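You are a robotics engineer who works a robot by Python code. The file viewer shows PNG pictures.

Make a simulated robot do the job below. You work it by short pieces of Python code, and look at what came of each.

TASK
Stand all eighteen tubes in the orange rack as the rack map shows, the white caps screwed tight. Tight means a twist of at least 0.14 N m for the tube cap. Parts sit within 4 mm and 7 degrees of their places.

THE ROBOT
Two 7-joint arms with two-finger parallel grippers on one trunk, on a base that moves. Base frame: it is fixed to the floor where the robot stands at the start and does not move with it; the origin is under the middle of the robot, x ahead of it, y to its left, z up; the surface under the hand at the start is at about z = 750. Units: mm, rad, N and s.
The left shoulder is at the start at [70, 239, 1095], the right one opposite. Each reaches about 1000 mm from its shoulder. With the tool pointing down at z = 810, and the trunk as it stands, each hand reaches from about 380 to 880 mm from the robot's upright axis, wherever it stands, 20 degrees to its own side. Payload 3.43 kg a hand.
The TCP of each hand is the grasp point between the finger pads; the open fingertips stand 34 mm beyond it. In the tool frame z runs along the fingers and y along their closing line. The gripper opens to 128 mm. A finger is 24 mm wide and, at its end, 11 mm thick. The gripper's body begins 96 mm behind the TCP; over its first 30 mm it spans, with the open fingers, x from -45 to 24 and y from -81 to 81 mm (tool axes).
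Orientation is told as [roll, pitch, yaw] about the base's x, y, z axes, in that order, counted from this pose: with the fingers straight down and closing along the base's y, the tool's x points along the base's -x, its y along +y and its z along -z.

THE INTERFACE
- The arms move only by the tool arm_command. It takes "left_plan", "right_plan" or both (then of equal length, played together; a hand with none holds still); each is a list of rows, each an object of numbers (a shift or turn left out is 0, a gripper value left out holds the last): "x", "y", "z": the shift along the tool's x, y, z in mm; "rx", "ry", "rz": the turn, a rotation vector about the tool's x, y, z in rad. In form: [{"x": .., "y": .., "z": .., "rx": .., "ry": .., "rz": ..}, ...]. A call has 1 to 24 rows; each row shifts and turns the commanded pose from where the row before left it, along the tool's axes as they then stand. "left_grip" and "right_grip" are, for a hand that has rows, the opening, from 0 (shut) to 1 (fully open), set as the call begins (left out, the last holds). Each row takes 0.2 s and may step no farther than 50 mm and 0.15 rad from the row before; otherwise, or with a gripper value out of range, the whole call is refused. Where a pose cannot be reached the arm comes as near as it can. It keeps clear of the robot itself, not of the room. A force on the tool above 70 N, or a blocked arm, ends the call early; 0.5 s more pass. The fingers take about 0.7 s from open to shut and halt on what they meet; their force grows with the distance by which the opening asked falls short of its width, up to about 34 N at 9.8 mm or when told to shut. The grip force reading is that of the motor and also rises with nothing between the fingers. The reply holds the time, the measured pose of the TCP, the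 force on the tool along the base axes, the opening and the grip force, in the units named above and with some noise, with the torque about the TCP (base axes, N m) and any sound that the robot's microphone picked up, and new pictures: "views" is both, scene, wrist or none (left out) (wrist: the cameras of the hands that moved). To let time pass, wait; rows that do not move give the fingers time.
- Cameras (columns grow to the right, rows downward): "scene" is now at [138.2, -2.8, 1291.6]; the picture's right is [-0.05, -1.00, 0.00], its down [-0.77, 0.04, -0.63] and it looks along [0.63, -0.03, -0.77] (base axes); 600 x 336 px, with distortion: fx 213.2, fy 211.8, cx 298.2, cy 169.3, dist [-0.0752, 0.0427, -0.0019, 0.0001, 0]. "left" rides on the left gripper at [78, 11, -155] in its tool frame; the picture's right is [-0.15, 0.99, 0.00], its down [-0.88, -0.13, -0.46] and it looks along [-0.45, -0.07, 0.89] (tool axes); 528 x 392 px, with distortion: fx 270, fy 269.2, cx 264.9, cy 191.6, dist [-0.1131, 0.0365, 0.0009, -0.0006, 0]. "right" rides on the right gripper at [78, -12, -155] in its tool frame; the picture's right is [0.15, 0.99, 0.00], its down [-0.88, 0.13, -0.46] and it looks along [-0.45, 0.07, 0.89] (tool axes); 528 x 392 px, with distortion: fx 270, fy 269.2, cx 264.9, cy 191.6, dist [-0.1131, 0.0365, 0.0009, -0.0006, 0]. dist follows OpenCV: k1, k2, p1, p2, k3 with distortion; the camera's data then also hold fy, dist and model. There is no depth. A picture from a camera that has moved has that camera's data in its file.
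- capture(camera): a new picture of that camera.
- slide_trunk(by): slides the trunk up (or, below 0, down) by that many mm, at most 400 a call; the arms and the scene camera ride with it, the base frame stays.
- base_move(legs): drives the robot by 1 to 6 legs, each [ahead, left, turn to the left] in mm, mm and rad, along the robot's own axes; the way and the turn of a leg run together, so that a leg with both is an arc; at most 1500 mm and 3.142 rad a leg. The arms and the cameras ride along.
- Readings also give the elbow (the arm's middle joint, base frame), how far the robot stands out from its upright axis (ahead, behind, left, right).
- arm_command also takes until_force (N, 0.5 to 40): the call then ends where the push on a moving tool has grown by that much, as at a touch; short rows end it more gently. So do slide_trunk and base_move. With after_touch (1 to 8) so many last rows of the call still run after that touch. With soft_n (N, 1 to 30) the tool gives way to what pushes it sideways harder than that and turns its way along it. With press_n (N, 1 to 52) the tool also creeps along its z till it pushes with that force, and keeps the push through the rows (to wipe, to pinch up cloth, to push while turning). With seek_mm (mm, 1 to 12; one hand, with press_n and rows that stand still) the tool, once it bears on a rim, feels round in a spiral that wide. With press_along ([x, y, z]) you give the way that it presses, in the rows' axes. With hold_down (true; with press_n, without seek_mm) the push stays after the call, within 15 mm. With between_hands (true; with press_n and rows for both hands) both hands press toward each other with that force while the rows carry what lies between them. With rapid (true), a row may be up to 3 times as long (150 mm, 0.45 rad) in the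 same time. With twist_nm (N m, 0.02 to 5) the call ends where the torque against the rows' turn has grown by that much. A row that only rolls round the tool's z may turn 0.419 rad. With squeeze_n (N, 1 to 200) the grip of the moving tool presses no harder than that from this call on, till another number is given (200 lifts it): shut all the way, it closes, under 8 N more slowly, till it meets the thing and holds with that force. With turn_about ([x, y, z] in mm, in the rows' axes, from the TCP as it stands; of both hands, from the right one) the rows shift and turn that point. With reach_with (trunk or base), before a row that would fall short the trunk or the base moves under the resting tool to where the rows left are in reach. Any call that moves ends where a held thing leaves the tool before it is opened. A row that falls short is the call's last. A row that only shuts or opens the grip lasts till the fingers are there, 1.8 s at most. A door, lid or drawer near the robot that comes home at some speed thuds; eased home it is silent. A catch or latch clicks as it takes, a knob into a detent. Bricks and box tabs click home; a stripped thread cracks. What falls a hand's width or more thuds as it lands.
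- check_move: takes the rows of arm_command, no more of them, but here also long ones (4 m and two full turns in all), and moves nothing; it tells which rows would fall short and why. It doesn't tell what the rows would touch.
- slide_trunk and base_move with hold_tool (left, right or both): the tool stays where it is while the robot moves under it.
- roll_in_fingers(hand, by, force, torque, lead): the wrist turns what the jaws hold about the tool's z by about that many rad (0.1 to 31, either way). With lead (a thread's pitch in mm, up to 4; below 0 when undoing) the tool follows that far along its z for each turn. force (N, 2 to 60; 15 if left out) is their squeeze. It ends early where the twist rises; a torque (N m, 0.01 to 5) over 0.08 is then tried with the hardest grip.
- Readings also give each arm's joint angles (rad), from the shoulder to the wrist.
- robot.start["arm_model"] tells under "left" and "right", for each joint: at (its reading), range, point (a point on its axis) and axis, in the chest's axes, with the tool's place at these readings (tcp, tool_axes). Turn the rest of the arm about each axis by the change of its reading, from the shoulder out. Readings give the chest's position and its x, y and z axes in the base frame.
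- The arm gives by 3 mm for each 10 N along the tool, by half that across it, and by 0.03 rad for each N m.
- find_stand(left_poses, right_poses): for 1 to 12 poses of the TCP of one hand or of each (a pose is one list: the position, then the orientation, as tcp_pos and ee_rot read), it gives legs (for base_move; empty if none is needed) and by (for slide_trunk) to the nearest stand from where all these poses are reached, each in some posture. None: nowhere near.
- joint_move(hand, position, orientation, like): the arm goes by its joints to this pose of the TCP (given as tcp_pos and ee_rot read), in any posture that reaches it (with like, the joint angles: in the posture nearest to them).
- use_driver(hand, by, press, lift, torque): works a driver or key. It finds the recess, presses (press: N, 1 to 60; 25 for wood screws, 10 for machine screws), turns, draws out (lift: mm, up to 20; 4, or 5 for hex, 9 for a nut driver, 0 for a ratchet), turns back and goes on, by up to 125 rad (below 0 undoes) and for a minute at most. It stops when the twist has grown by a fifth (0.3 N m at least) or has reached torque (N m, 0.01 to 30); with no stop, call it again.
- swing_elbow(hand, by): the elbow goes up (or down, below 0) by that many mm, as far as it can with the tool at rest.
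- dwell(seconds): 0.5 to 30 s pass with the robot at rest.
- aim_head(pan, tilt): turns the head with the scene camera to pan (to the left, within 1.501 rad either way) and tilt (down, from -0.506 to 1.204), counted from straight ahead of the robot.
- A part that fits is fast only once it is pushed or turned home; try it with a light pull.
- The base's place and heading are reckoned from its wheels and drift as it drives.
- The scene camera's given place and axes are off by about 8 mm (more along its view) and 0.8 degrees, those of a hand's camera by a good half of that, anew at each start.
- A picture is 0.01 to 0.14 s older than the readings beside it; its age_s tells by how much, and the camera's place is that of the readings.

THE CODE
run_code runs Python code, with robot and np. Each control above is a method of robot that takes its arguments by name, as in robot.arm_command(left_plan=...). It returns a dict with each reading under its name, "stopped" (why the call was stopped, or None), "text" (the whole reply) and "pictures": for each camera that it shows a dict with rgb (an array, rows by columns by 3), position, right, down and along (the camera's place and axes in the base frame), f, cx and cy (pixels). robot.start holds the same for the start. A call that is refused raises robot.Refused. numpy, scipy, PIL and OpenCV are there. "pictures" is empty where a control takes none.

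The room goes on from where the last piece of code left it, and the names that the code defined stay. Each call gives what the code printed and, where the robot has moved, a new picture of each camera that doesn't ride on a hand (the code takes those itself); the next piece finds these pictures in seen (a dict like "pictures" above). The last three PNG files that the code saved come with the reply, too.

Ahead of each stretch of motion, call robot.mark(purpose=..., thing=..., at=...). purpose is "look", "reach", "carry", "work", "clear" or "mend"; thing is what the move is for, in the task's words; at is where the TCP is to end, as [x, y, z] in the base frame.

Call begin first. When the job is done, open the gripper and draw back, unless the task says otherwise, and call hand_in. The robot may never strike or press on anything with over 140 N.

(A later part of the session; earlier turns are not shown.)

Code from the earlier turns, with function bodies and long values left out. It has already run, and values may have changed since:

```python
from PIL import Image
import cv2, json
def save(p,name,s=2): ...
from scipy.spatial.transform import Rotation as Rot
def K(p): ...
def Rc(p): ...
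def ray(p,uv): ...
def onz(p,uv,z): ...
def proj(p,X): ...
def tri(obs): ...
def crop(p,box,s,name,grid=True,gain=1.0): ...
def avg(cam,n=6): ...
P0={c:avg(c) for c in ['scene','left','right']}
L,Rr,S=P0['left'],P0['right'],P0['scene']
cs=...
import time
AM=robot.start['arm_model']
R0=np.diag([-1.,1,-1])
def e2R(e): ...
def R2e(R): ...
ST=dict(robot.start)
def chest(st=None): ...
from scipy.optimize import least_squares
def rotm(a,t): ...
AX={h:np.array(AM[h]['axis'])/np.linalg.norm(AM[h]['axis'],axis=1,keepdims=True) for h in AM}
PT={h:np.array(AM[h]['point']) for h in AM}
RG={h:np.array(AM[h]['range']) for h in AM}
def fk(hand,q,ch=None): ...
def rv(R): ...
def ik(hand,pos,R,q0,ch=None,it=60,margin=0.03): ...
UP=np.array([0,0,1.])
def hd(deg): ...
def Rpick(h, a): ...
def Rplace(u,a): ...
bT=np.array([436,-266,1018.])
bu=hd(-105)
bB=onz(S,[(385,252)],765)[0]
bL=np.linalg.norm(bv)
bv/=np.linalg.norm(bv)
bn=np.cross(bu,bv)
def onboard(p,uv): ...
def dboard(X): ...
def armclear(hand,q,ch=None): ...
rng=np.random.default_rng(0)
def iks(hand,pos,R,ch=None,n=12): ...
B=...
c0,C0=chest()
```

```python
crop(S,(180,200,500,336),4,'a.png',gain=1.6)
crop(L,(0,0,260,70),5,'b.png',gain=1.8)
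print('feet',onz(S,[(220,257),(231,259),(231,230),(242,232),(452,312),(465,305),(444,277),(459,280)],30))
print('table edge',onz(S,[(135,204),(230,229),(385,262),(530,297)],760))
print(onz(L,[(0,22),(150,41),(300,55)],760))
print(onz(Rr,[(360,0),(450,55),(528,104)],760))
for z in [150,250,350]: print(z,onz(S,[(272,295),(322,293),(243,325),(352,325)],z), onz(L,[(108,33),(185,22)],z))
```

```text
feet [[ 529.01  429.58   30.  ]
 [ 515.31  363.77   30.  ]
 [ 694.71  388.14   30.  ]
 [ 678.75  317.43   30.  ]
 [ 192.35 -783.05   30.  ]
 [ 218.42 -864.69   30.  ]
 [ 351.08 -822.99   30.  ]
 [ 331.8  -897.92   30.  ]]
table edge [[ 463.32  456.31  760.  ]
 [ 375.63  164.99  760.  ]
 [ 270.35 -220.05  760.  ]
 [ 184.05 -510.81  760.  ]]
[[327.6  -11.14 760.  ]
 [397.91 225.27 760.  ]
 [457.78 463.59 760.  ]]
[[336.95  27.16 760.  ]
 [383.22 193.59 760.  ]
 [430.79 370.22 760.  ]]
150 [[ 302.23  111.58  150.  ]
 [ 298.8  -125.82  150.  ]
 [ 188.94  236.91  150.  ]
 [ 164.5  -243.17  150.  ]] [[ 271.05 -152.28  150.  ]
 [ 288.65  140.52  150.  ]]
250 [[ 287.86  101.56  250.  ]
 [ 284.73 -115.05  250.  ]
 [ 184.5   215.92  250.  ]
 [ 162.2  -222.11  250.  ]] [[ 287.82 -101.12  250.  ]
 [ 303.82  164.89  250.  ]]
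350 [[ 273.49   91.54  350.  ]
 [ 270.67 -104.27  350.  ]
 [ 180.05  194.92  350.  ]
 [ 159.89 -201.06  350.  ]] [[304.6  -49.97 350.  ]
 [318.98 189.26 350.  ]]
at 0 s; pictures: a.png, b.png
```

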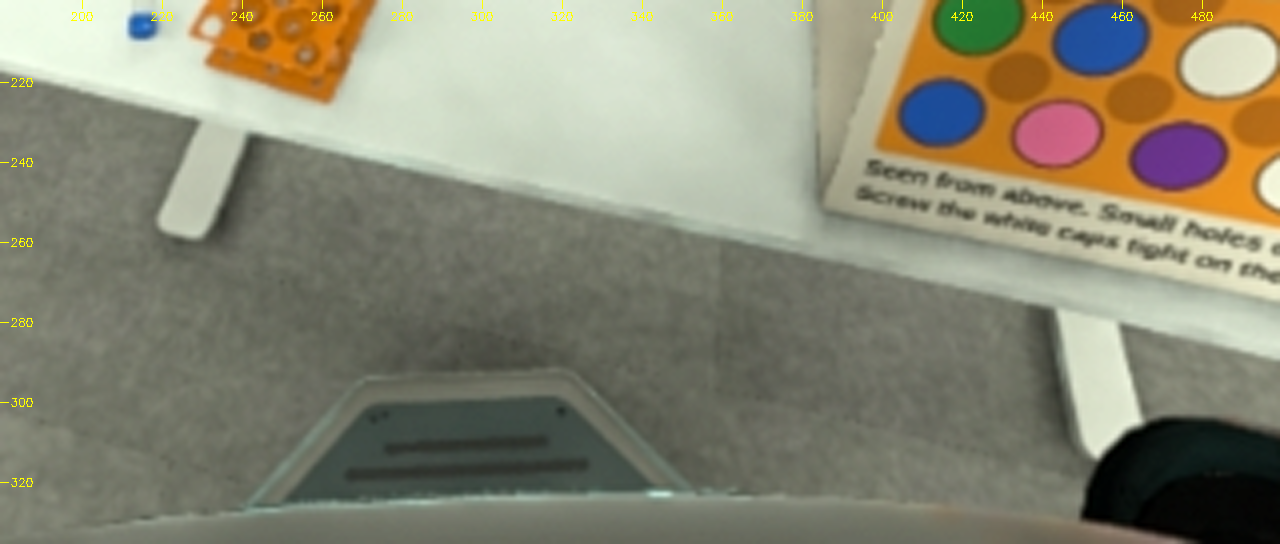

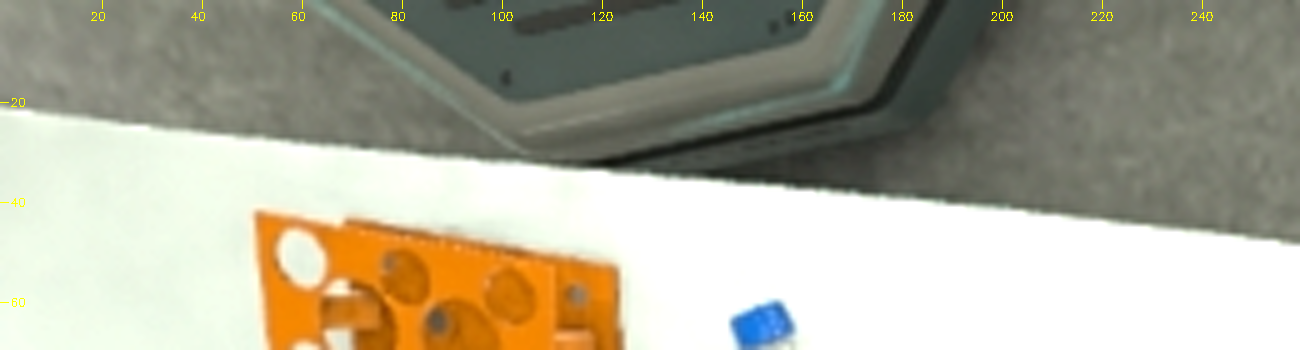

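```python
hl=[(59.8,50.6),(80.4,54.5),(101,58),(69.8,151),(87.5,154.3),(105.5,157.5)]
hr=[(405.2,45.7),(423,58.7),(439.5,72),(337,146),(354,156),(370.2,165.5)]
H=np.array([tri([(L,a),(Rr,b)])[0] for a,b in zip(hl,hr)]);print(H)
print(np.linalg.norm(H[2]-H[0])/2,np.linalg.norm(H[5]-H[3])/2,np.linalg.norm(H[3:]-H[:3],axis=1)/5)
def segdist(p0,p1,q0,q1):
    t=np.linspace(0,1,60)[:,None];A=p0+(p1-p0)*t;d=q1-q0
    s=np.clip((A-q0)@d/(d@d),0,1);D=np.linalg.norm(A-q0-s[:,None]*d,axis=1);k=D.argmin();return D[k],s[k]
qr=np.array(ST['right_joint angles']);pts=fk('right',qr)[2]
for uv in [(515,60),(523,120),(531,170),(537,220),(527,235),(527,265),(537,300)]:
    d=ray(S,uv)[0];print(uv,segdist(S['position'],S['position']+600*d,pts[1],pts[3]))
for dz in [0,100,150,200,250,300]:
    o=S['position']+[0,0,dz]
    q,ok=ik('right',np.array(ST['right_tcp_pos']),R0,qr,(c0+[0,0,dz],C0)); pp=fk('right',q,(c0+[0,0,dz],C0))[2]
    print(dz,[round(segdist(o,bT+bu*a+bv*b,pts[1]+[0,0,dz],pts[3]+[0,0,dz])[0]) for a,b in[(300,83),(365,83),(365,147),(365,211),(395,275)]],
      [round(segdist(o,bT+bu*a+bv*b,pp[1],pp[3])[0]) for a,b in[(300,83),(365,83),(365,147),(365,211),(395,275)]])
# elbow swung outward
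for el in [(301,-593,1176),(250,-600,1230),(380,-450,1300),(380,-530,1100),(470,-130,1000)]:
  for dz in [0,100,200]:
    o=S['position']+[0,0,dz]
    print(el,dz,[round(segdist(o,bT+bu*a+bv*b,pts[1]+[0,0,dz],np.array(el)+[0,0,dz])[0]) for a,b in[(300,83),(365,83),(365,147),(365,211),(395,275)]])
```

```text
[[389.07  95.97 801.49]
 [400.72 127.5  803.23]
 [412.6  158.91 804.54]
 [548.89  35.67 799.5 ]
 [560.46  67.86 800.85]
 [571.93  99.98 801.67]]
33.632132826910414 34.171850338788026 [34.16 34.11 33.98]
(515, 60) (np.float64(48.00128730547454), np.float64(0.9656275529492651))
(523, 120) (np.float64(50.17196750833573), np.float64(0.6551234663858818))
(531, 170) (np.float64(51.219851531367375), np.float64(0.48051247465053293))
(537, 220) (np.float64(54.061950403074704), np.float64(0.33376416924993596))
(527, 235) (np.float64(62.42694544666475), np.float64(0.2903804863032866))
(527, 265) (np.float64(66.06751520185666), np.float64(0.21914515565709244))
(537, 300) (np.float64(64.79894211911612), np.float64(0.15412994669584287))
0 [26, 6, 20, 35, 39] [25, 6, 20, 34, 38]
100 [59, 38, 50, 61, 63] [46, 25, 40, 54, 57]
150 [73, 52, 63, 73, 74] [56, 35, 50, 63, 66]
200 [85, 65, 75, 84, 84] [66, 44, 58, 71, 74]
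250 [96, 76, 85, 93, 93] [74, 52, 67, 79, 82]
300 [105, 87, 95, 102, 101] [81, 60, 74, 86, 88]
(301, -593, 1176) 0 [107, 83, 83, 83, 75]
(301, -593, 1176) 100 [122, 102, 100, 99, 90]
(301, -593, 1176) 200 [132, 115, 112, 110, 102]
(250, -600, 1230) 0 [126, 106, 100, 95, 83]
(250, -600, 1230) 100 [133, 116, 110, 105, 94]
(250, -600, 1230) 200 [138, 123, 117, 112, 102]
(380, -450, 1300) 0 [79, 58, 63, 68, 64]
(380, -450, 1300) 100 [100, 80, 84, 87, 83]
(380, -450, 1300) 200 [116, 98, 101, 103, 98]
(380, -530, 1100) 0 [52, 24, 39, 51, 51]
(380, -530, 1100) 100 [85, 61, 70, 78, 76]
(380, -530, 1100) 200 [109, 87, 93, 98, 94]
(470, -130, 1000) 0 [86, 95, 70, 47, 30]
(470, -130, 1000) 100 [51, 61, 39, 18, 5]
(470, -130, 1000) 200 [20, 32, 12, 9, 19]
at 0 s; pictures: none, as the robot has not moved
```

```python
def standch(dx,dy,th,dz):
    Rz=rotm([0,0,1],np.radians(th));return (Rz@c0+[dx,dy,dz],Rz@C0)
def selfclear(hand,q,ch):
    p,R,pts,ax=fk(hand,q,ch);c,C=ch
    t=np.linspace(0,1,5)[:,None]
    X=np.r_[pts[3]+(pts[5]-pts[3])*t,pts[5]+(p-110*R[:,2]-pts[5])*t,[p+R@[80,0,-165]]]
    Y=(X-c)@C
    lo=np.array([-150,-150,-500]);hi=np.array([150,150,260])
    return np.linalg.norm(Y-np.clip(Y,lo,hi),axis=1).min()-55
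def score(hand,q,ch):
    m=np.minimum(q-RG[hand][:,0],RG[hand][:,1]-q)
    m[3]=min(q[3]-0.3,m[3])
    a,b=armclear(hand,q,ch)
    return min(m.min()*200,a,b,selfclear(hand,q,ch))
def sweep(hand,pos,R,q,ch,n=30,step=0.12):
    out=[q]
    for sg in(1,-1):
        qq=q.copy();pn=None
        for k in range(n):
            p,Rt,pts,axs=fk(hand,qq,ch);J=np.r_[np.cross(axs,p-pts).T/300,axs.T]
            nv=np.linalg.svd(J)[2][-1]
            if pn is None: nv=nv*np.sign(nv[2]+1e-9)*sg
            elif nv@pn<0: nv=-nv
            pn=nv
            q2,ok=ik(hand,pos,R,np.clip(qq+step*nv,RG[hand][:,0]+.03,RG[hand][:,1]-.03),ch,it=8)
            if not ok or np.abs(q2-qq).max()<0.02:break
            qq=q2;out.append(qq)
    return out
def best(hand,pos,R,ch,n=5):
    qs=iks(hand,pos,R,ch,n)
    if not qs:return -99,None
    al=[]
    for q in qs:
        if al and min(np.abs(q-x).max() for x in al)<0.25: continue
        al+=sweep(hand,pos,R,q,ch,15,0.2)
    sc=[score(hand,q,ch) for q in al];k=int(np.argmax(sc));return sc[k],al[k]
H0=np.array([389,96,860.]);ei=hd(-20.4);ej=hd(69.6)
def hole(i,j): return H0+34*i*ei+34*j*ej
def Rdown(yaw): return e2R([0,0,np.radians(yaw)])
def tests(ch):
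    o=[]
    def pk(hand,k,As):
        c,t=B[k];h=np.r_[np.array(t)-c,0.];h/=np.linalg.norm(h)
        r=[]
        for a in As:
            R=Rpick(h,a);r.append('%d:%d'%(a,best(hand,np.r_[c,768]-24*R[:,2],R,ch)[0]))
        o.append(hand[0]+k+'('+' '.join(r)+')')
    pk('left','b1',[45,60]);pk('left','b2',[45]);pk('left','t1',[45,-70]);pk('left','t2',[45]);pk('left','t3',[45,-70])
    pk('right','b3',[70,80,-80]);pk('right','b4',[45,60]);pk('right','b5',[45,60]);pk('right','b6',[60,70,-70]);pk('right','t3',[45])
    o.append('rcap %d'%best('right',np.array([775,120,800.]),Rdown(0),ch)[0])
    o.append('\n    ')
    for hand,hs in[('left',[-65.7,-110.7,-155.7]),('right',[24.3,69.3,114.3])]:
        for u in hs:
            r=[]
            for i in [0,2,5]:
                R=Rplace(hd(u),45);r.append('%d'%min(best(hand,hole(i,1)-24*R[:,2]+[0,0,z],R,ch)[0] for z in[30]))
            o.append(hand[0]+'%d('%u+' '.join(r)+')')
    return ' '.join(o)
B['t3']=((760,193),(784,287));B['t1']=((605,233),(629,327))
t0=time.time()
for s in [(0,0,0,100),(60,0,0,100),(60,0,0,200),(50,0,10,100),(100,0,0,200)]:
    print(s,tests(standch(*s)))
print(time.time()-t0)
```

```text
(0, 0, 0, 100) lb1(45:-99 60:-99) lb2(45:47) lt1(45:5 -70:78) lt2(45:47) lt3(45:47 -70:79) rb3(70:-99 80:-99 -80:-99) rb4(45:43 60:69) rb5(45:20 60:69) rb6(60:26 70:40 -70:44) rt3(45:47) rcap -99 
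     l-65(-99 19 75) l-110(66 104 169) l-155(120 124 92) r24(19 36 64) r69(24 48 80) r114(96 100 107)
(60, 0, 0, 100) lb1(45:-99 60:-99) lb2(45:47) lt1(45:16 -70:78) lt2(45:47) lt3(45:47 -70:78) rb3(70:-99 80:71 -80:71) rb4(45:47 60:69) rb5(45:47 60:-99) rb6(60:33 70:44 -70:51) rt3(45:47) rcap 28 
     l-65(-99 -99 38) l-110(31 66 -99) l-155(90 -99 102) r24(-40 16 36) r69(-99 18 59) r114(46 19 -99)
(60, 0, 0, 200) lb1(45:3 60:24) lb2(45:47) lt1(45:47 -70:78) lt2(45:47) lt3(45:47 -70:79) rb3(70:-99 80:-99 -80:-99) rb4(45:47 60:69) rb5(45:47 60:69) rb6(60:42 70:62 -70:64) rt3(45:47) rcap -99 
     l-65(-99 19 65) l-110(-99 92 151) l-155(115 -99 -99) r24(-39 23 63) r69(-8 13 55) r114(91 102 125)
(50, 0, 10, 100) lb1(45:-99 60:-99) lb2(45:47) lt1(45:-2 -70:78) lt2(45:47) lt3(45:47 -70:78) rb3(70:61 80:84 -80:84) rb4(45:47 60:69) rb5(45:17 60:14) rb6(60:53 70:63 -70:66) rt3(45:47) rcap 90 
     l-65(-99 14 70) l-110(61 -99 -99) l-155(126 128 97) r24(-99 -99 17) r69(-99 -99 39) r114(45 73 106)
(100, 0, 0, 200) lb1(45:-14 60:13) lb2(45:47) lt1(45:47 -70:78) lt2(45:47) lt3(45:47 -70:79) rb3(70:-99 80:84 -80:84) rb4(45:47 60:69) rb5(45:24 60:69) rb6(60:46 70:64 -70:67) rt3(45:47) rcap 33 
     l-65(-99 -99 45) l-110(-99 69 124) l-155(91 131 130) r24(-55 -16 48) r69(-99 7 64) r114(71 97 133)
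41.3488609790802
at 0 s; pictures: none, as the robot has not moved
```

```python
sw=sweep('right',fk('right',qr)[0],fk('right',qr)[1],qr,chest(),12,0.12)
sw.sort(key=lambda q:fk('right',q)[2][3][2])
def vis(pp,o,X):
    t=np.linspace(0,1,80)[:,None];A=o+(X-o)*t
    s=np.linspace(0,1,30);r=np.interp(s,[0,.28,.34,1],[66,66,53,50])
    C=pp[1]+(pp[3]-pp[1])*s[:,None]
    return (np.linalg.norm(A[:,None]-C[None],axis=2)-r).min()
for q in sw:
    pp=fk('right',q)[2]
    print(pp[3],[[round(vis(pp+[0,0,dz],S['position']+[0,0,dz],bT+bu*a+bv*b)) for a,b in[(300,83),(365,83),(365,147),(365,211),(395,275)]] for dz in(100,150,200)])
```

```text
[ 465.18 -391.31 1163.09] [[-8, -29, -21, -8, -6], [2, -18, -8, 4, 5], [14, -7, 5, 15, 15]]
[ 458.67 -398.34 1181.94] [[-4, -24, -15, -4, -3], [7, -13, -3, 7, 8], [19, -1, 9, 18, 18]]
[ 451.64 -403.88 1200.79] [[1, -19, -11, -1, 1], [12, -8, 2, 11, 11], [24, 4, 13, 21, 20]]
[ 444.14 -407.95 1219.57] [[5, -15, -6, 3, 3], [17, -4, 6, 14, 13], [28, 8, 16, 24, 23]]
[ 436.2  -410.58 1238.23] [[10, -11, -2, 6, 6], [21, 1, 9, 17, 15], [31, 12, 19, 26, 24]]
[ 427.85 -411.81 1256.72] [[14, -6, 2, 9, 8], [25, 5, 13, 19, 18], [35, 16, 22, 28, 26]]
[ 419.13 -411.64 1274.98] [[18, -2, 5, 12, 10], [28, 9, 15, 21, 19], [38, 19, 25, 30, 27]]
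[ 410.06 -410.1  1292.98] [[22, 2, 9, 14, 12], [32, 13, 18, 23, 20], [41, 22, 27, 32, 29]]
[ 400.67 -407.18 1310.66] [[25, 6, 11, 16, 14], [35, 16, 21, 25, 22], [43, 25, 29, 33, 30]]
[ 390.98 -402.89 1327.94] [[28, 9, 14, 19, 15], [37, 19, 23, 27, 23], [45, 27, 31, 35, 31]]
[ 381.05 -397.23 1344.77] [[31, 12, 16, 20, 16], [39, 22, 25, 28, 24], [47, 30, 33, 36, 31]]
[ 370.9  -390.22 1361.05] [[33, 15, 18, 22, 17], [41, 24, 27, 30, 25], [49, 32, 34, 37, 32]]
[ 360.61 -381.9  1376.68] [[35, 18, 21, 23, 18], [43, 26, 28, 31, 26], [50, 34, 36, 38, 33]]
[ 350.24 -372.29 1391.54] [[37, 20, 22, 24, 19], [45, 28, 30, 32, 27], [52, 35, 37, 39, 33]]
at 0 s; pictures: none, as the robot has not moved
```

```python
LOG=[]
def upd(r):
    for k,v in r.items():
        if k not in('pictures','text'): ST[k]=v
    return r
robot.mark(purpose='look',thing='rack map',at=[514,-86,1265])
r=upd(robot.slide_trunk(by=200));print(r['text'])
r=upd(robot.aim_head(pan=-0.75,tilt=1.0))
P1={c:avg(c) for c in ['scene','left','right']}
S1=P1['scene']
def boardimg(p,name):
    a,b=np.meshgrid(np.arange(-10,430,0.35),np.arange(-10,310,0.35))
    uv=proj(p,bT+a.reshape(-1,1)*bu+b.reshape(-1,1)*bv).reshape(a.shape+(2,)).astype(np.float32)
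    im=cv2.remap(p['rgb'],uv[...,0],uv[...,1],cv2.INTER_LANCZOS4);Image.fromarray(np.clip(im*1.4,0,255).astype(np.uint8)).save(name)
boardimg(S1,'a.png');save(S1,'b.png',2)
```

```text
t: 2.9
left_tcp_pos: [531.4, 394.3, 1286.9]
left_ee_rot: [-0.003, 0.003, 0.0]
left_contact_force: [0.9, 0.0, -0.9]
left_wrist_torque: [0.0, 0.02, 0.0]
left_gripper_width: 127.6
left_grasp_force: 0.1
left_joint angles: [1.88, 1.044, -1.344, 1.787, -1.292, 2.011, -2.316]
left_elbow: [301.4, 593.2, 1375.4]
right_tcp_pos: [514.8, -85.9, 1265.3]
right_ee_rot: [-0.003, 0.002, 0.0]
right_contact_force: [0.2, 0.4, -0.8]
right_wrist_torque: [0.0, 0.0, 0.0]
right_gripper_width: 128.2
right_grasp_force: 0.1
right_joint angles: [1.765, 0.452, -1.232, 1.878, -1.264, 1.911, -1.632]
right_elbow: [457.9, -393.7, 1381.3]
trunk travel left (down, up): [-775.0, 165.0]
robot x, y, heading: [-1.1, -1.7, -0.001]
stands out: [590.0, 299.0, 674.0, 472.0]
chest position: [4.5, 1.0, 1292.6]
chest axes: [[1.0, 0.0, -0.0038], [0.0, 1.0, -0.0011], [0.0038, 0.0011, 1.0]]
head pan, tilt: [-0.051, 0.881]
at 4 s; pictures: scene, a.png, b.png
```

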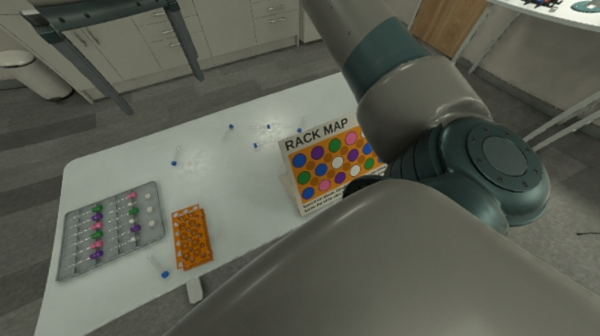

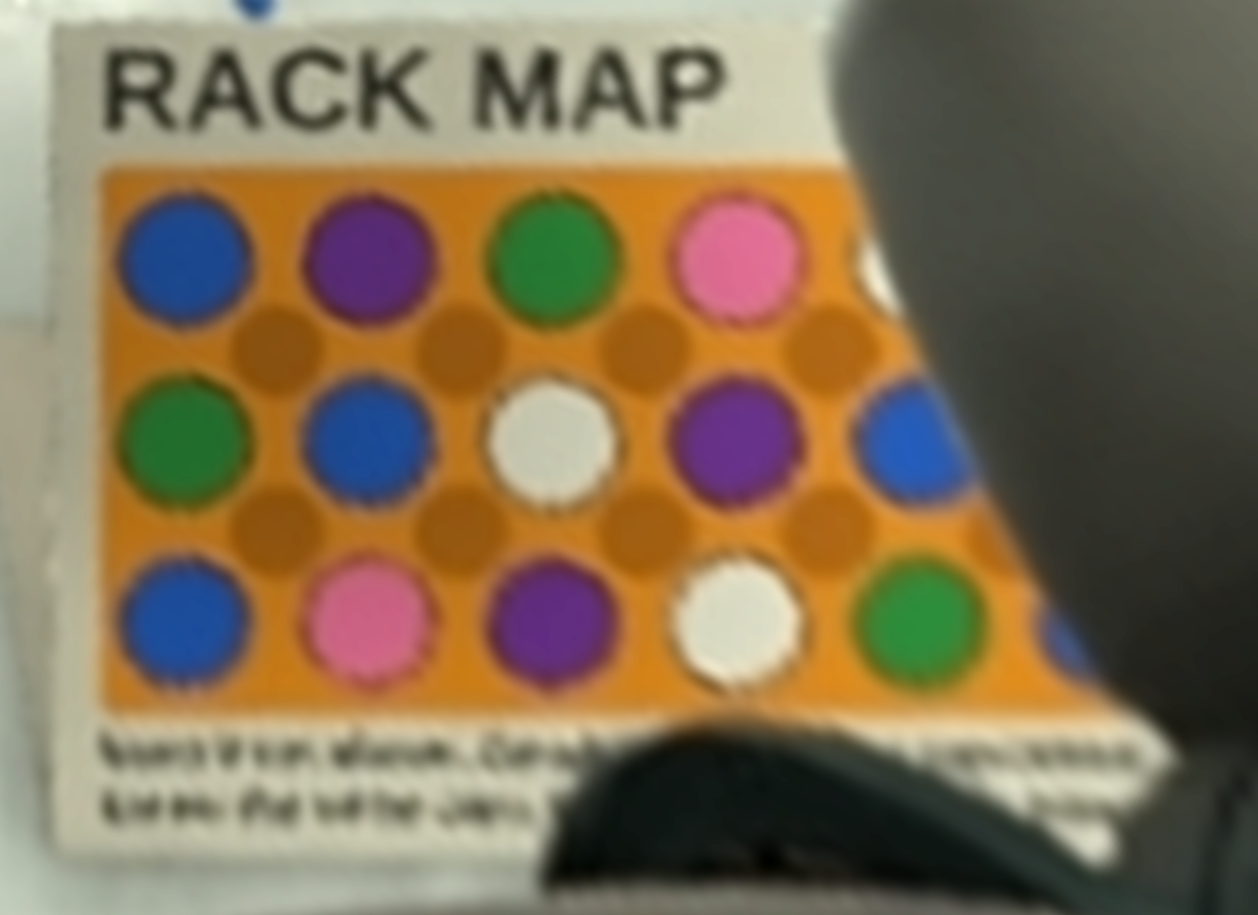

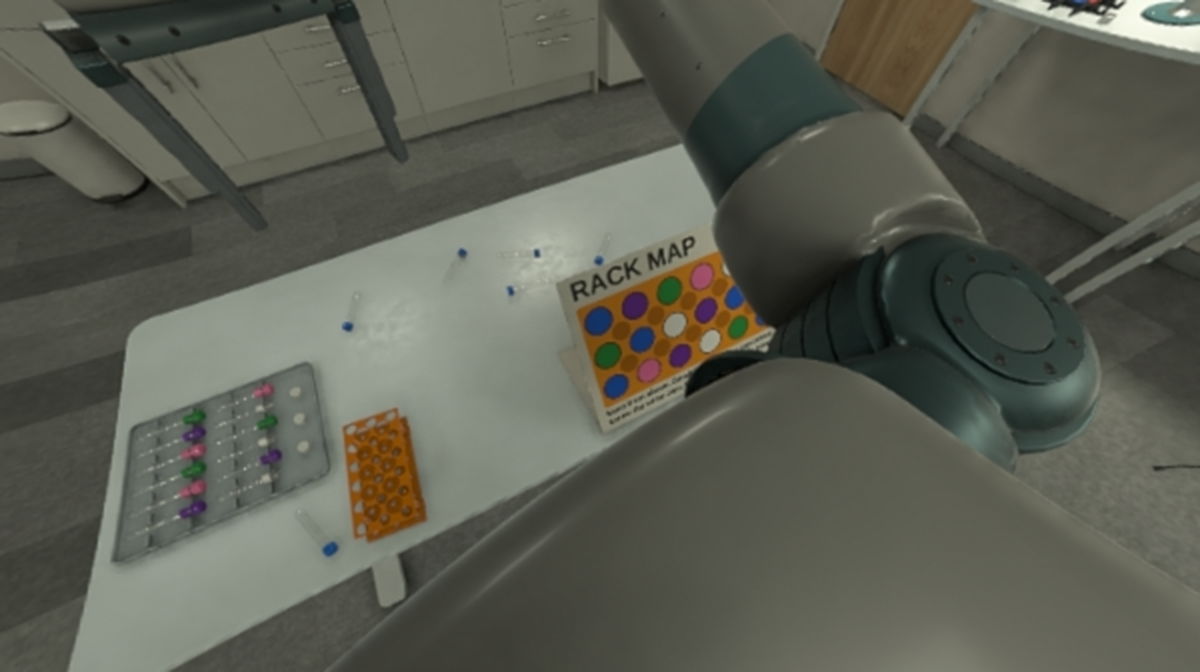

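```python
print({k:v for k,v in S1.items() if k!='rgb'},ST['head pan, tilt'],ST['chest position'])
boardimg(S,'a.png')
save(P1['right'],'b.png',2);save(P1['left'],'c.png',2)
```

```text
{'position': array([ 111.1,  -49.8, 1481. ]), 'right': array([-0.68, -0.73,  0.  ]), 'down': array([-0.62,  0.57, -0.54]), 'along': array([ 0.39, -0.37, -0.84]), 'f': 213.2, 'cx': 298.2, 'cy': 169.3, 'fy': 211.8, 'dist': array([-0.08,  0.04, -0.  ,  0.  ,  0.  ]), 'model': 'radial', 'age_s': 0.033} [-0.75, 0.998] [4.8, 0.9, 1292.4]
at 4 s; pictures: a.png, b.png, c.png
```

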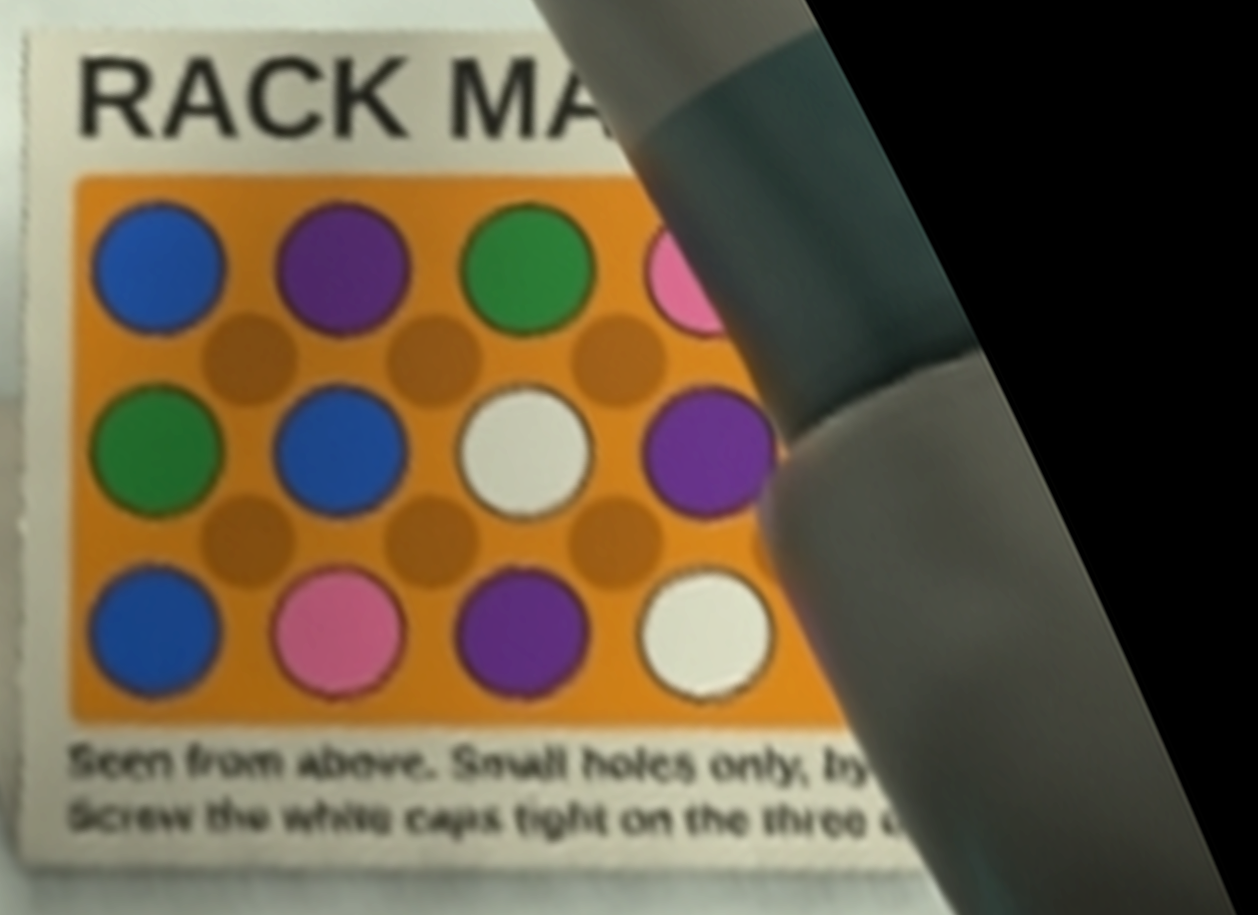

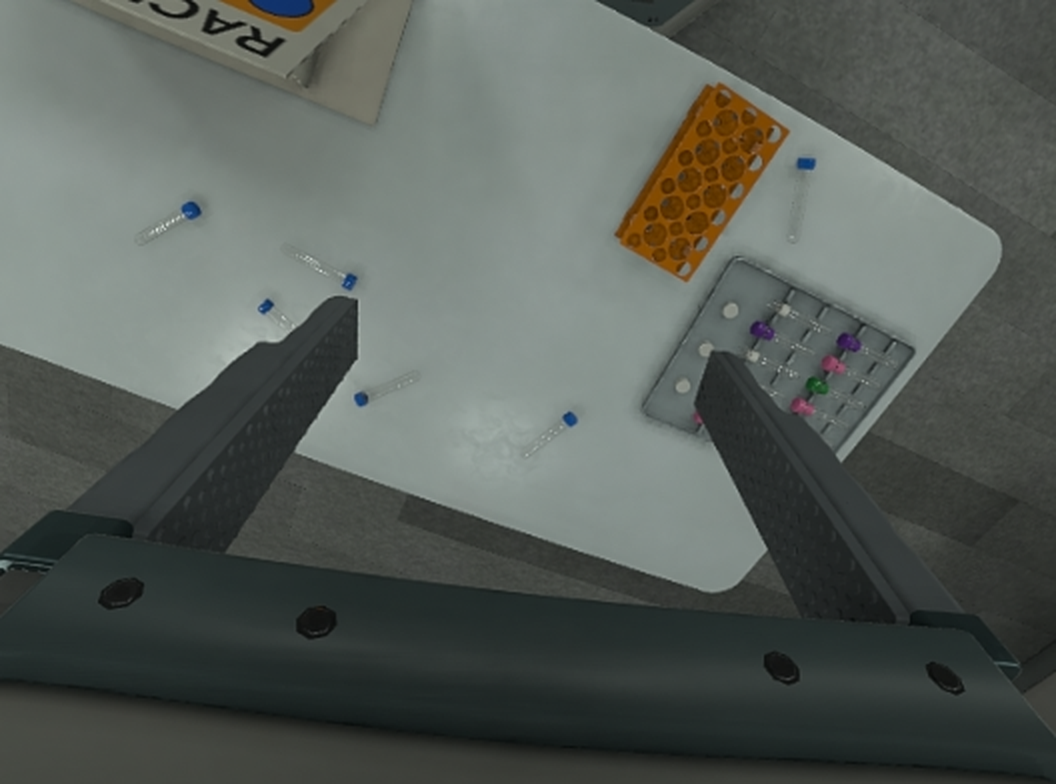

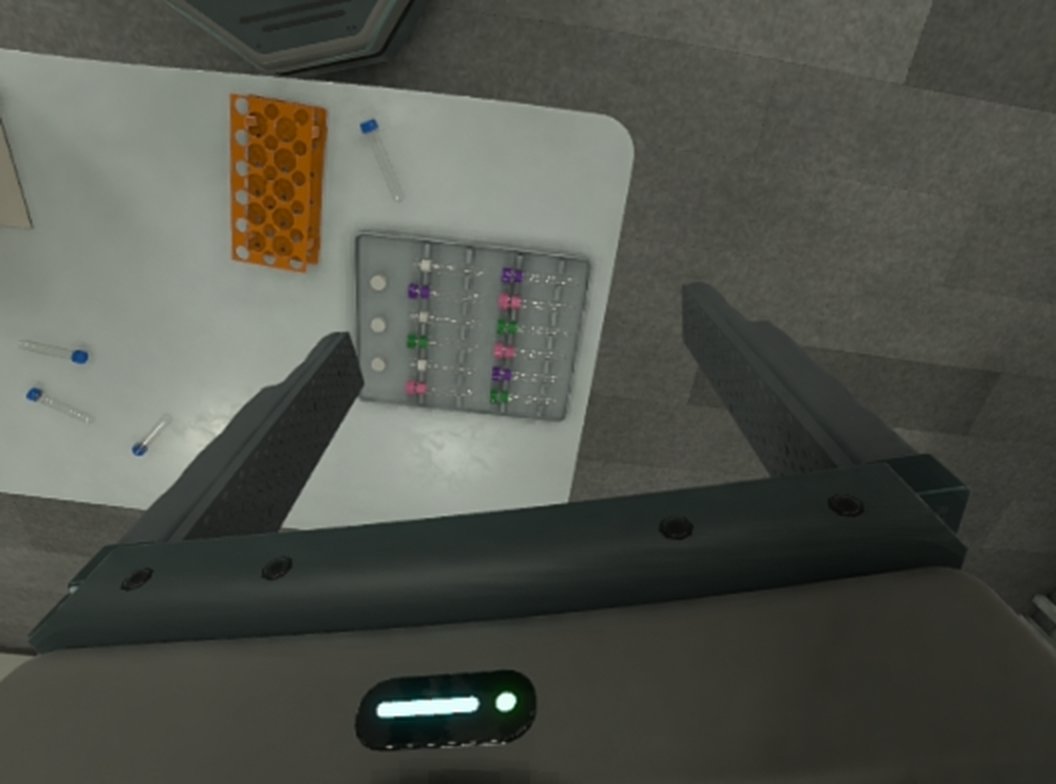

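```python
robot.mark(purpose='look',thing='rack map and rack',at=[514,-86,1265])
r=upd(robot.aim_head(pan=0.0,tilt=1.0))
S2=avg('scene',10);print(S2['position'])
boardimg(S2,'a.png');save(S2,'b.png',2)
```

```text
[ 131.4    1.7 1480.8]
at 6 s; pictures: scene, a.png, b.png
```

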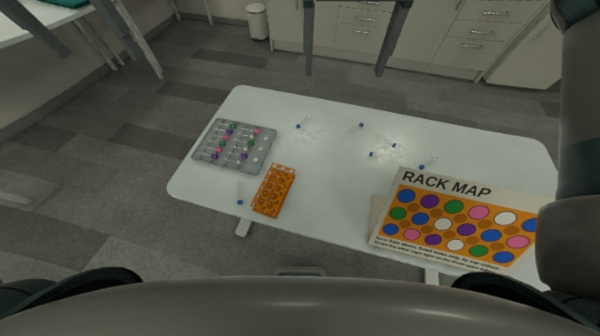

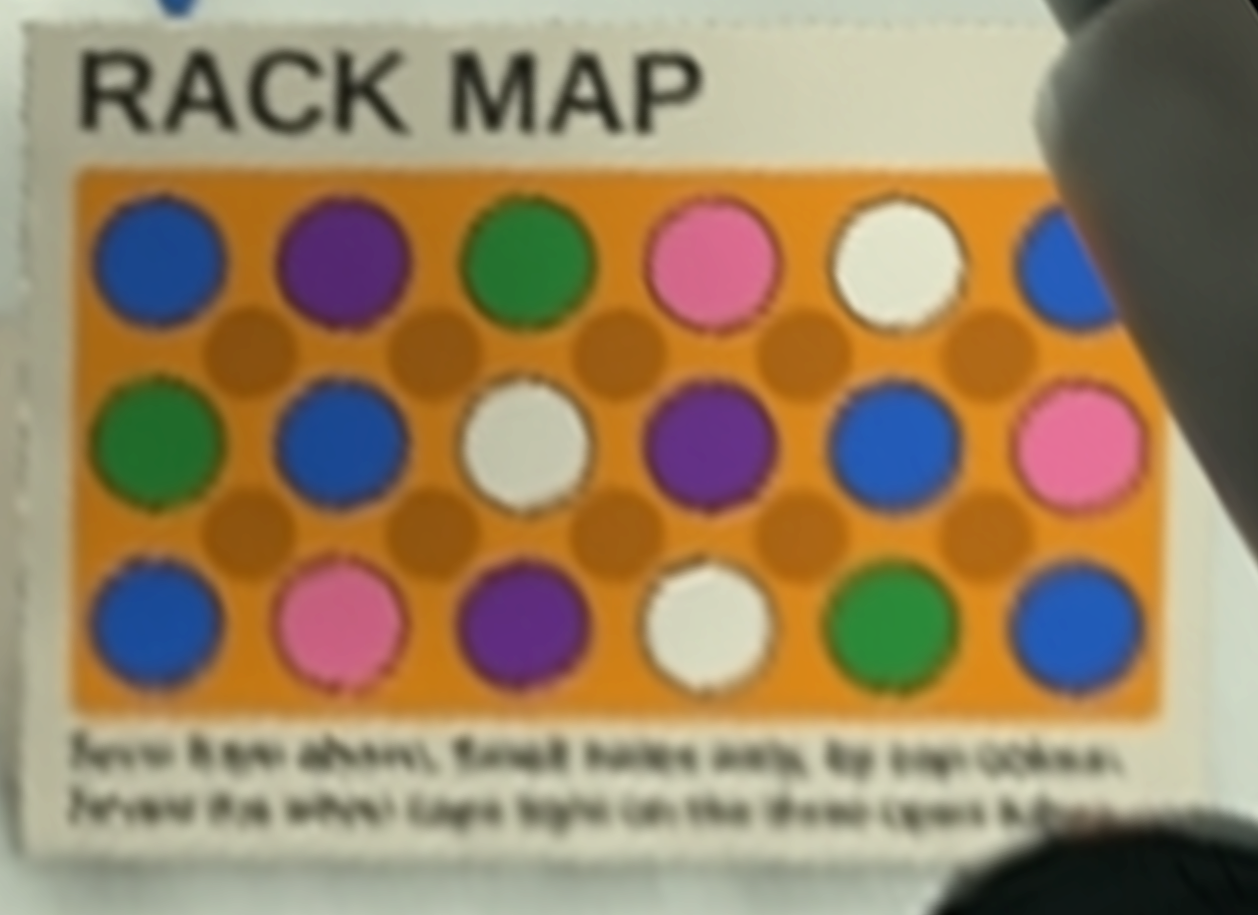

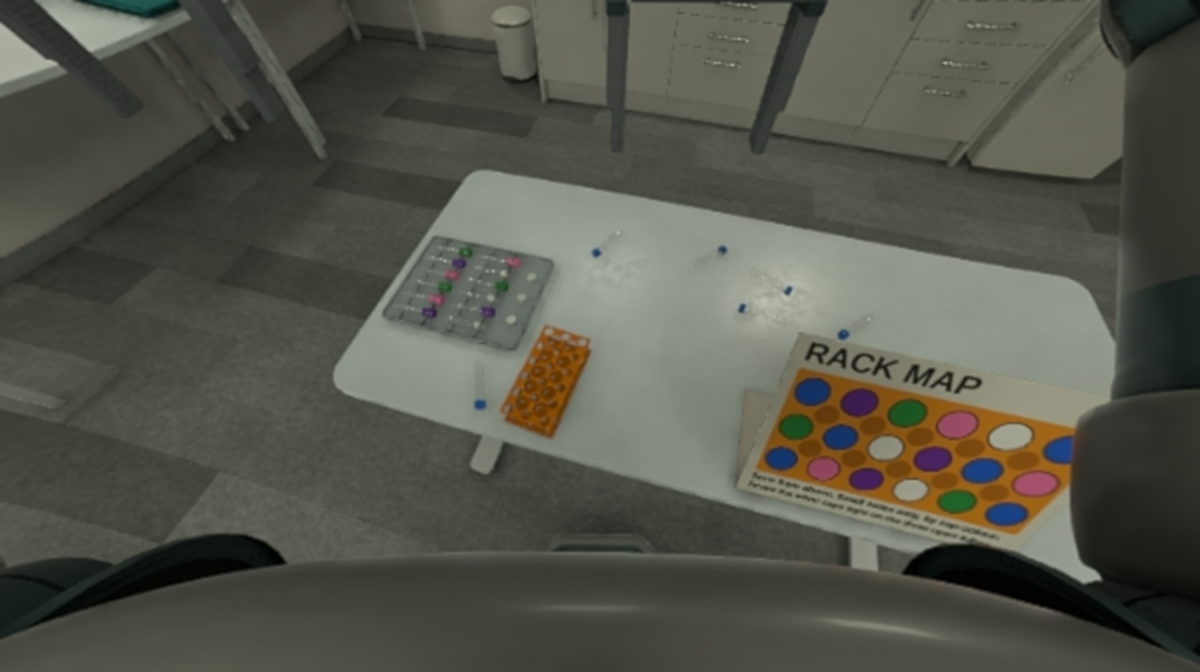

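```python
def nomcam(hand):
    # nominal camera in the tool frame, from the first pictures
    p=P0[hand];R=e2R(robot.start[hand+'_ee_rot']);t=np.array(robot.start[hand+'_tcp_pos'])
    return R.T@(p['position']-t),Rc(p)@R
np.set_printoptions(precision=3)
for h in['left','right']: print(nomcam(h))
def toolcam(hand):
    t,R=nomcam(hand);p=dict(P0[hand]);p['position']=t;p['right'],p['down'],p['along']=R;return p
def overlay(p,box,s,name,pts=[],lines=[],gain=1.4,col=(255,0,0)):
    crop(p,box,s,name,True,gain);a=np.array(Image.open(name))
    f=lambda uv:(int(round((uv[0]-box[0]+.5)*s-.5)),int(round((uv[1]-box[1]+.5)*s-.5)))
    for uv in pts: cv2.drawMarker(a,f(uv),col,cv2.MARKER_CROSS,9,1)
    for ln in lines:
        for u,v in zip(ln[:-1],ln[1:]): cv2.line(a,f(u),f(v),col,1,cv2.LINE_AA)
    Image.fromarray(a).save(name);return a
ims=[]
for h,boxes in[('left',[(110,150,200,240),(325,125,415,215)]),('right',[(110,135,200,225),(330,160,420,250)])]:
    tc=toolcam(h);row=[]
    lines=[proj(tc,[[12,s*64,-40],[12,s*64,34],[-12,s*64,34],[-12,s*64,-40]]) for s in(-1,1)]+[proj(tc,[[12,s*64,34],[12,s*75,34],[12,s*75,0]]) for s in(-1,1)]
    print([l[1:3] for l in lines[:2]])
    for b in boxes: row.append(overlay(P0[h],b,7,'a.png',lines=lines,gain=1.6))
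    ims.append(np.hstack(row))
Image.fromarray(np.vstack(ims)).save('a.png')
```

```text
(array([  76.463,   11.038, -154.105]), array([[-0.145,  0.989, -0.002],
       [-0.88 , -0.13 , -0.457],
       [-0.453, -0.065,  0.889]]))
(array([  75.71 ,  -12.865, -155.011]), array([[ 0.145,  0.989, -0.001],
       [-0.88 ,  0.128, -0.458],
       [-0.453,  0.067,  0.889]]))
[array([[178.586, 165.796],
       [187.138, 193.574]]), array([[349.559, 141.912],
       [349.887, 171.935]])]
[array([[182.253, 140.806],
       [181.838, 170.851]]), array([[352.649, 164.521],
       [344.103, 192.23 ]])]
at 6 s; pictures: a.png
```

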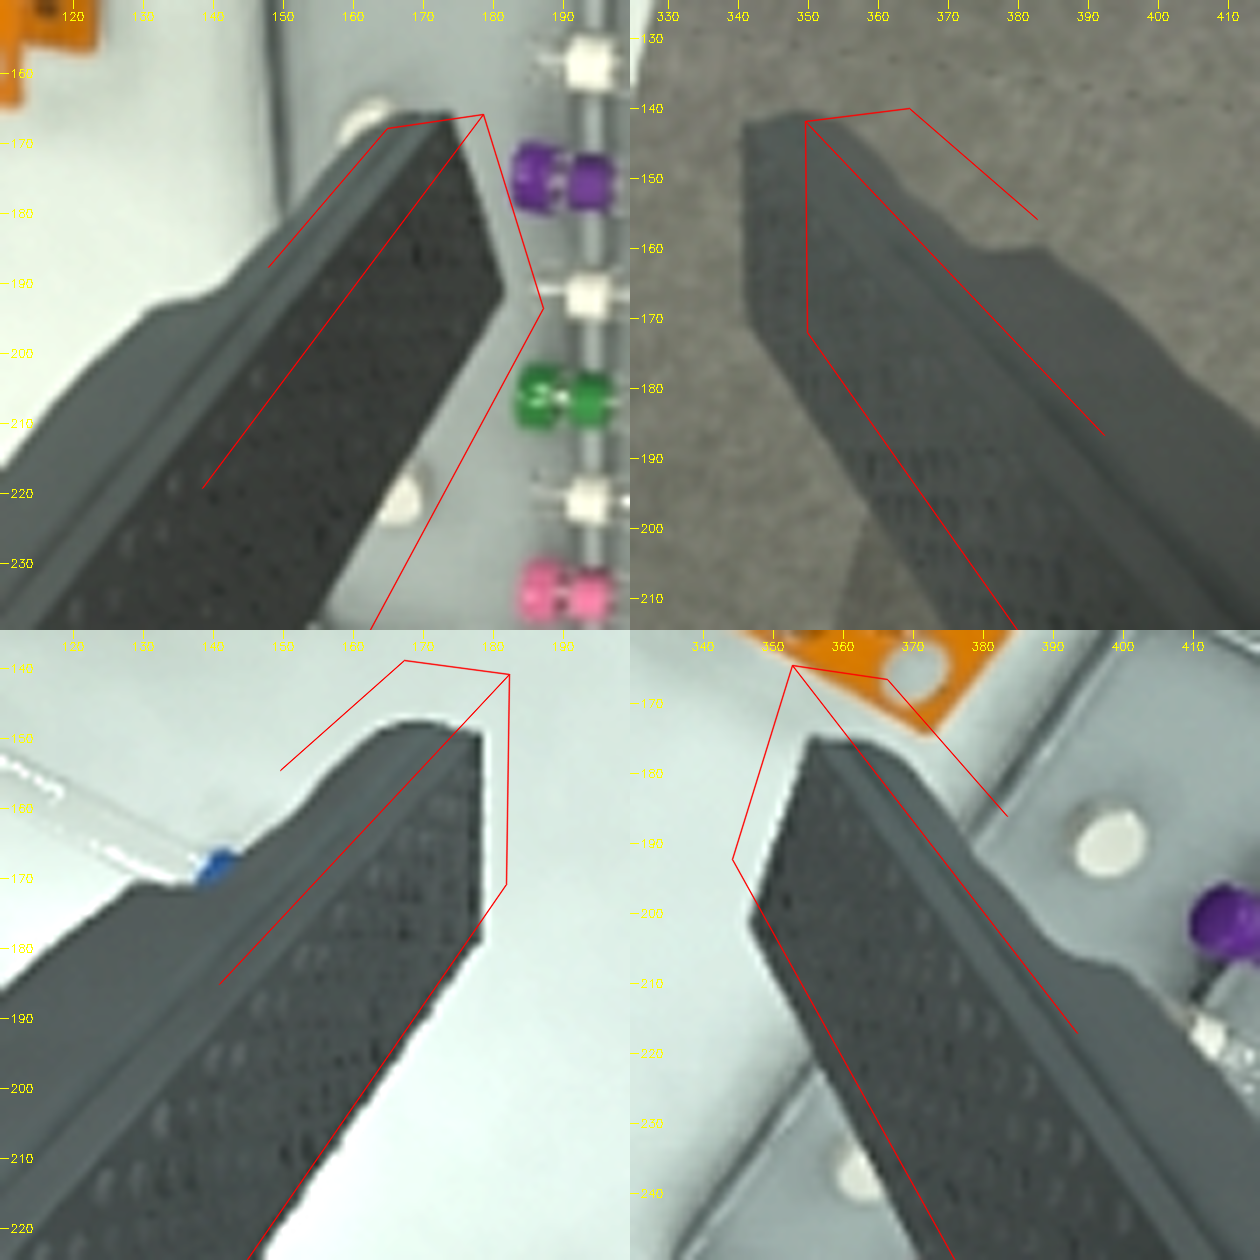

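```python
for h in['left','right']:
    p=P1[h];R=e2R(ST[h+'_ee_rot']);t=np.array(ST[h+'_tcp_pos'])
    print(t,ST[h+'_ee_rot'],R.T@(p['position']-t),Rc(p)@R)
    for i in range(4):
        r=robot.capture(camera=h);q=r['pictures'][h];print(q['position'],q['along'],q['right'])
print(r['text'],r['taken'])
print(fk('left',ST['left_joint angles'])[0],fk('right',ST['right_joint angles'])[0])
```

```text
[ 532.4  395.5 1287.9] [-0.003, 0.003, 0.0] [  77.46    12.04  -153.305] [[-0.145  0.989 -0.001]
 [-0.88  -0.13  -0.456]
 [-0.452 -0.065  0.89 ]]
[ 455.4  407.9 1441.5] [ 0.449 -0.068 -0.891] [ 0.145  0.989 -0.002]
[ 455.4  407.9 1441.5] [ 0.449 -0.068 -0.891] [ 0.145  0.989 -0.002]
[ 455.4  407.9 1441.5] [ 0.449 -0.068 -0.891] [ 0.145  0.989 -0.002]
[ 455.4  407.9 1441.5] [ 0.449 -0.068 -0.891] [ 0.145  0.989 -0.002]
[ 514.8  -86.  1265.1] [-0.003, 0.002, 0.0] [  77.008  -12.562 -154.109] [[ 0.147  0.989 -0.001]
 [-0.88   0.13  -0.456]
 [-0.451  0.068  0.89 ]]
[ 438.1  -98.1 1419.5] [ 0.449  0.065 -0.891] [-0.147  0.989 -0.002]
[ 438.1  -98.1 1419.5] [ 0.449  0.065 -0.891] [-0.147  0.989 -0.002]
[ 438.1  -98.1 1419.5] [ 0.449  0.065 -0.891] [-0.147  0.989 -0.002]
[ 438.1  -98.1 1419.5] [ 0.449  0.065 -0.891] [-0.147  0.989 -0.002]
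taken 
[ 527.318  393.379 1290.769] [ 510.125  -87.891 1267.261]
at 6 s; pictures: none, as the robot has not moved
```

```python
from scipy.ndimage import map_coordinates, gaussian_filter
MT={'left':np.array([77.5,11.3,-154.5]),'right':np.array([77.5,-12.2,-154.7])}
MR={}
for h,s in[('left',1),('right',-1)]:
    M=(nomcam(h)[1]+Rc(P1[h])@e2R(ST[h+'_ee_rot']))/2;u_,s_,v_=np.linalg.svd(M);MR[h]=u_@v_
CAL={'left':np.zeros(6),'right':np.zeros(6)}
def toolof(p,hand):
    R=Rc(p).T@MR[hand];return np.array(p['position'])-R@MT[hand],R
def camat(hand,t,R,cal=None,base=None):
    cal=CAL[hand] if cal is None else cal
    q=dict(base if base is not None else P0[hand]);q['position']=t+R@(MT[hand]+cal[:3])
    M=MR[hand]@Rot.from_rotvec(cal[3:]/1000).as_matrix().T@R.T
    q['right'],q['down'],q['along']=M;return q
def cc(p,cal=None,d=None):
    t,R=toolof(p,p['hand'])
    if d is not None: t=t+d[:3];R=Rot.from_rotvec(d[3:]/1000).as_matrix()@R
    return camat(p['hand'],t,R,cal,p)
for PP in(P0,P1):
    for h in['left','right']:PP[h]['hand']=h
RK=np.array([480.5,97.5,802,-20.4]);DIM=np.array([34.,8.5,14.5,95.5,47.5])
def rackpts(rk,X):
    R=rotm([0,0,1],np.radians(rk[3]));return np.c_[X,np.zeros(len(X))]@R.T+rk[:3]
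def rackmodel(dim):
    pt,rs,rl,hl_,hw=dim;X=[];N=[]
    for i in range(6):
        for j in range(3):
            for a in np.radians([-15,0,15,75,90,105,165,180,195,255,270,285]):
                n=np.array([np.cos(a),np.sin(a)]);X.append(np.array([(i-2.5)*pt,(j-1)*pt])+rs*n);N.append(n)
    for i in range(5):
        for j in range(2):
            for a in np.radians([-15,15,75,105,165,195,255,285]):
                n=np.array([np.cos(a),np.sin(a)]);X.append(np.array([(i-2)*pt,(j-.5)*pt])+rl*n);N.append(n)
    return np.array(X),np.array(N)
def sample(img,uv):
    return np.stack([map_coordinates(img[...,c].astype(float),[uv[...,1],uv[...,0]],order=3,mode='nearest') for c in range(3)],-1)
def isplate(c):
    r,g,b=c[...,0],c[...,1],c[...,2]
    return (r>70)&(b<0.3*r)&(g>0.38*r)&(g<0.72*r)
def rackedges(q,rk,dim,w=2.5):
    X,N=rackmodel(dim);W=rackpts(rk,X);uv=proj(q,W)
    T=np.c_[-N[:,1],N[:,0]];tv=proj(q,rackpts(rk,X+.3*T))-uv;nv=proj(q,rackpts(rk,X+.3*N))-uv
    n=np.c_[-tv[:,1],tv[:,0]];n/=np.linalg.norm(n,axis=1,keepdims=True);n*=np.sign((n*nv).sum(1))[:,None]
    s=np.arange(-w-1,w+1.01,.25);pr=sample(q['rgb'],uv[:,None]+s[None,:,None]*n[:,None])
    g=np.linalg.norm(pr[:,4:]-pr[:,:-4],axis=2);sg=s[2:-2]
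    front=((W-q['position'])@np.array(q['along']))>0.55*np.linalg.norm(W-q['position'],axis=1)
    out=[]
    for k in range(len(X)):
        if not(front[k] and 6<uv[k,0]<521 and 6<uv[k,1]<385):continue
        pk=[m for m in range(1,len(sg)-1) if g[k,m]>=g[k,m-1] and g[k,m]>g[k,m+1] and g[k,m]>6 and abs(sg[m])<=w]
        pk=[m for m in pk if isplate(pr[k,min(m+2+6,len(s)-1)])]
        if not pk:continue
        m=pk[-1]
        a,b,c=g[k,m-1:m+2];o=sg[m]+.25*.5*(a-c)/(a-2*b+c)
        out.append((k,*(uv[k]+o*n[k]),*n[k]))
    return np.array(out).reshape(-1,5)
def rackres(q,E,rk,dim,X=None):
    if X is None: X,N=rackmodel(dim)
    uv=proj(q,rackpts(rk,X[E[:,0].astype(int)]));return ((uv-E[:,1:3])*E[:,3:5]).sum(1)
def fitrack(q,rk0,dim=None,ws=(4,2.5,1.5,1.5),freez=True):
    dim=DIM if dim is None else dim;rk=rk0.copy();X,N=rackmodel(dim)
    for w in ws:
        E=rackedges(q,rk,dim,w)
        if len(E)<20:return rk,E,9
        r=least_squares(lambda x:np.r_[rackres(q,E,x,dim,X),(x[2]-rk0[2])*(0.01 if freez else 50)],rk,loss='soft_l1',f_scale=.3);rk=r.x
    return rk,E,np.median(np.abs(r.fun))
def showrack(q,rk,name,s=6,E=None,box=None,extra=[]):
    a=np.linspace(0,2*np.pi,25);c=np.c_[np.cos(a),np.sin(a)]
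    lines=[proj(q,rackpts(rk,np.array([(i-2.5)*DIM[0],(j-1)*DIM[0]])+DIM[1]*c)) for i in range(6) for j in range(3)]
    al=np.vstack(lines)
    if box is None: box=(max(0,int(al[:,0].min())-15),max(0,int(al[:,1].min())-15),min(528,int(al[:,0].max())+15),min(392,int(al[:,1].max())+15))
    return overlay(q,box,s,name,lines=lines+extra,pts=[] if E is None else E[:,1:3],col=(0,255,255))
VIEWS=[P0['left'],P0['right'],P1['left'],P1['right']]
for k,p in enumerate(VIEWS):
    rk,E,e=fitrack(cc(p),RK);p['E']=E;p['rk']=rk;print(rk,len(E),e)
showrack(cc(VIEWS[0]),VIEWS[0]['rk'],'a.png',7);showrack(cc(VIEWS[1]),VIEWS[1]['rk'],'b.png',7)
```

```text
[479.929  90.414 791.354 -20.231] 279 0.349610903470123
[482.454  94.65  809.585 -20.3  ] 287 0.2659718316690056
[480.918  92.217 792.142 -20.118] 263 0.2681223479869129
[479.269  96.326 811.644 -20.234] 266 0.2396090297113667
at 6 s; pictures: a.png, b.png
```

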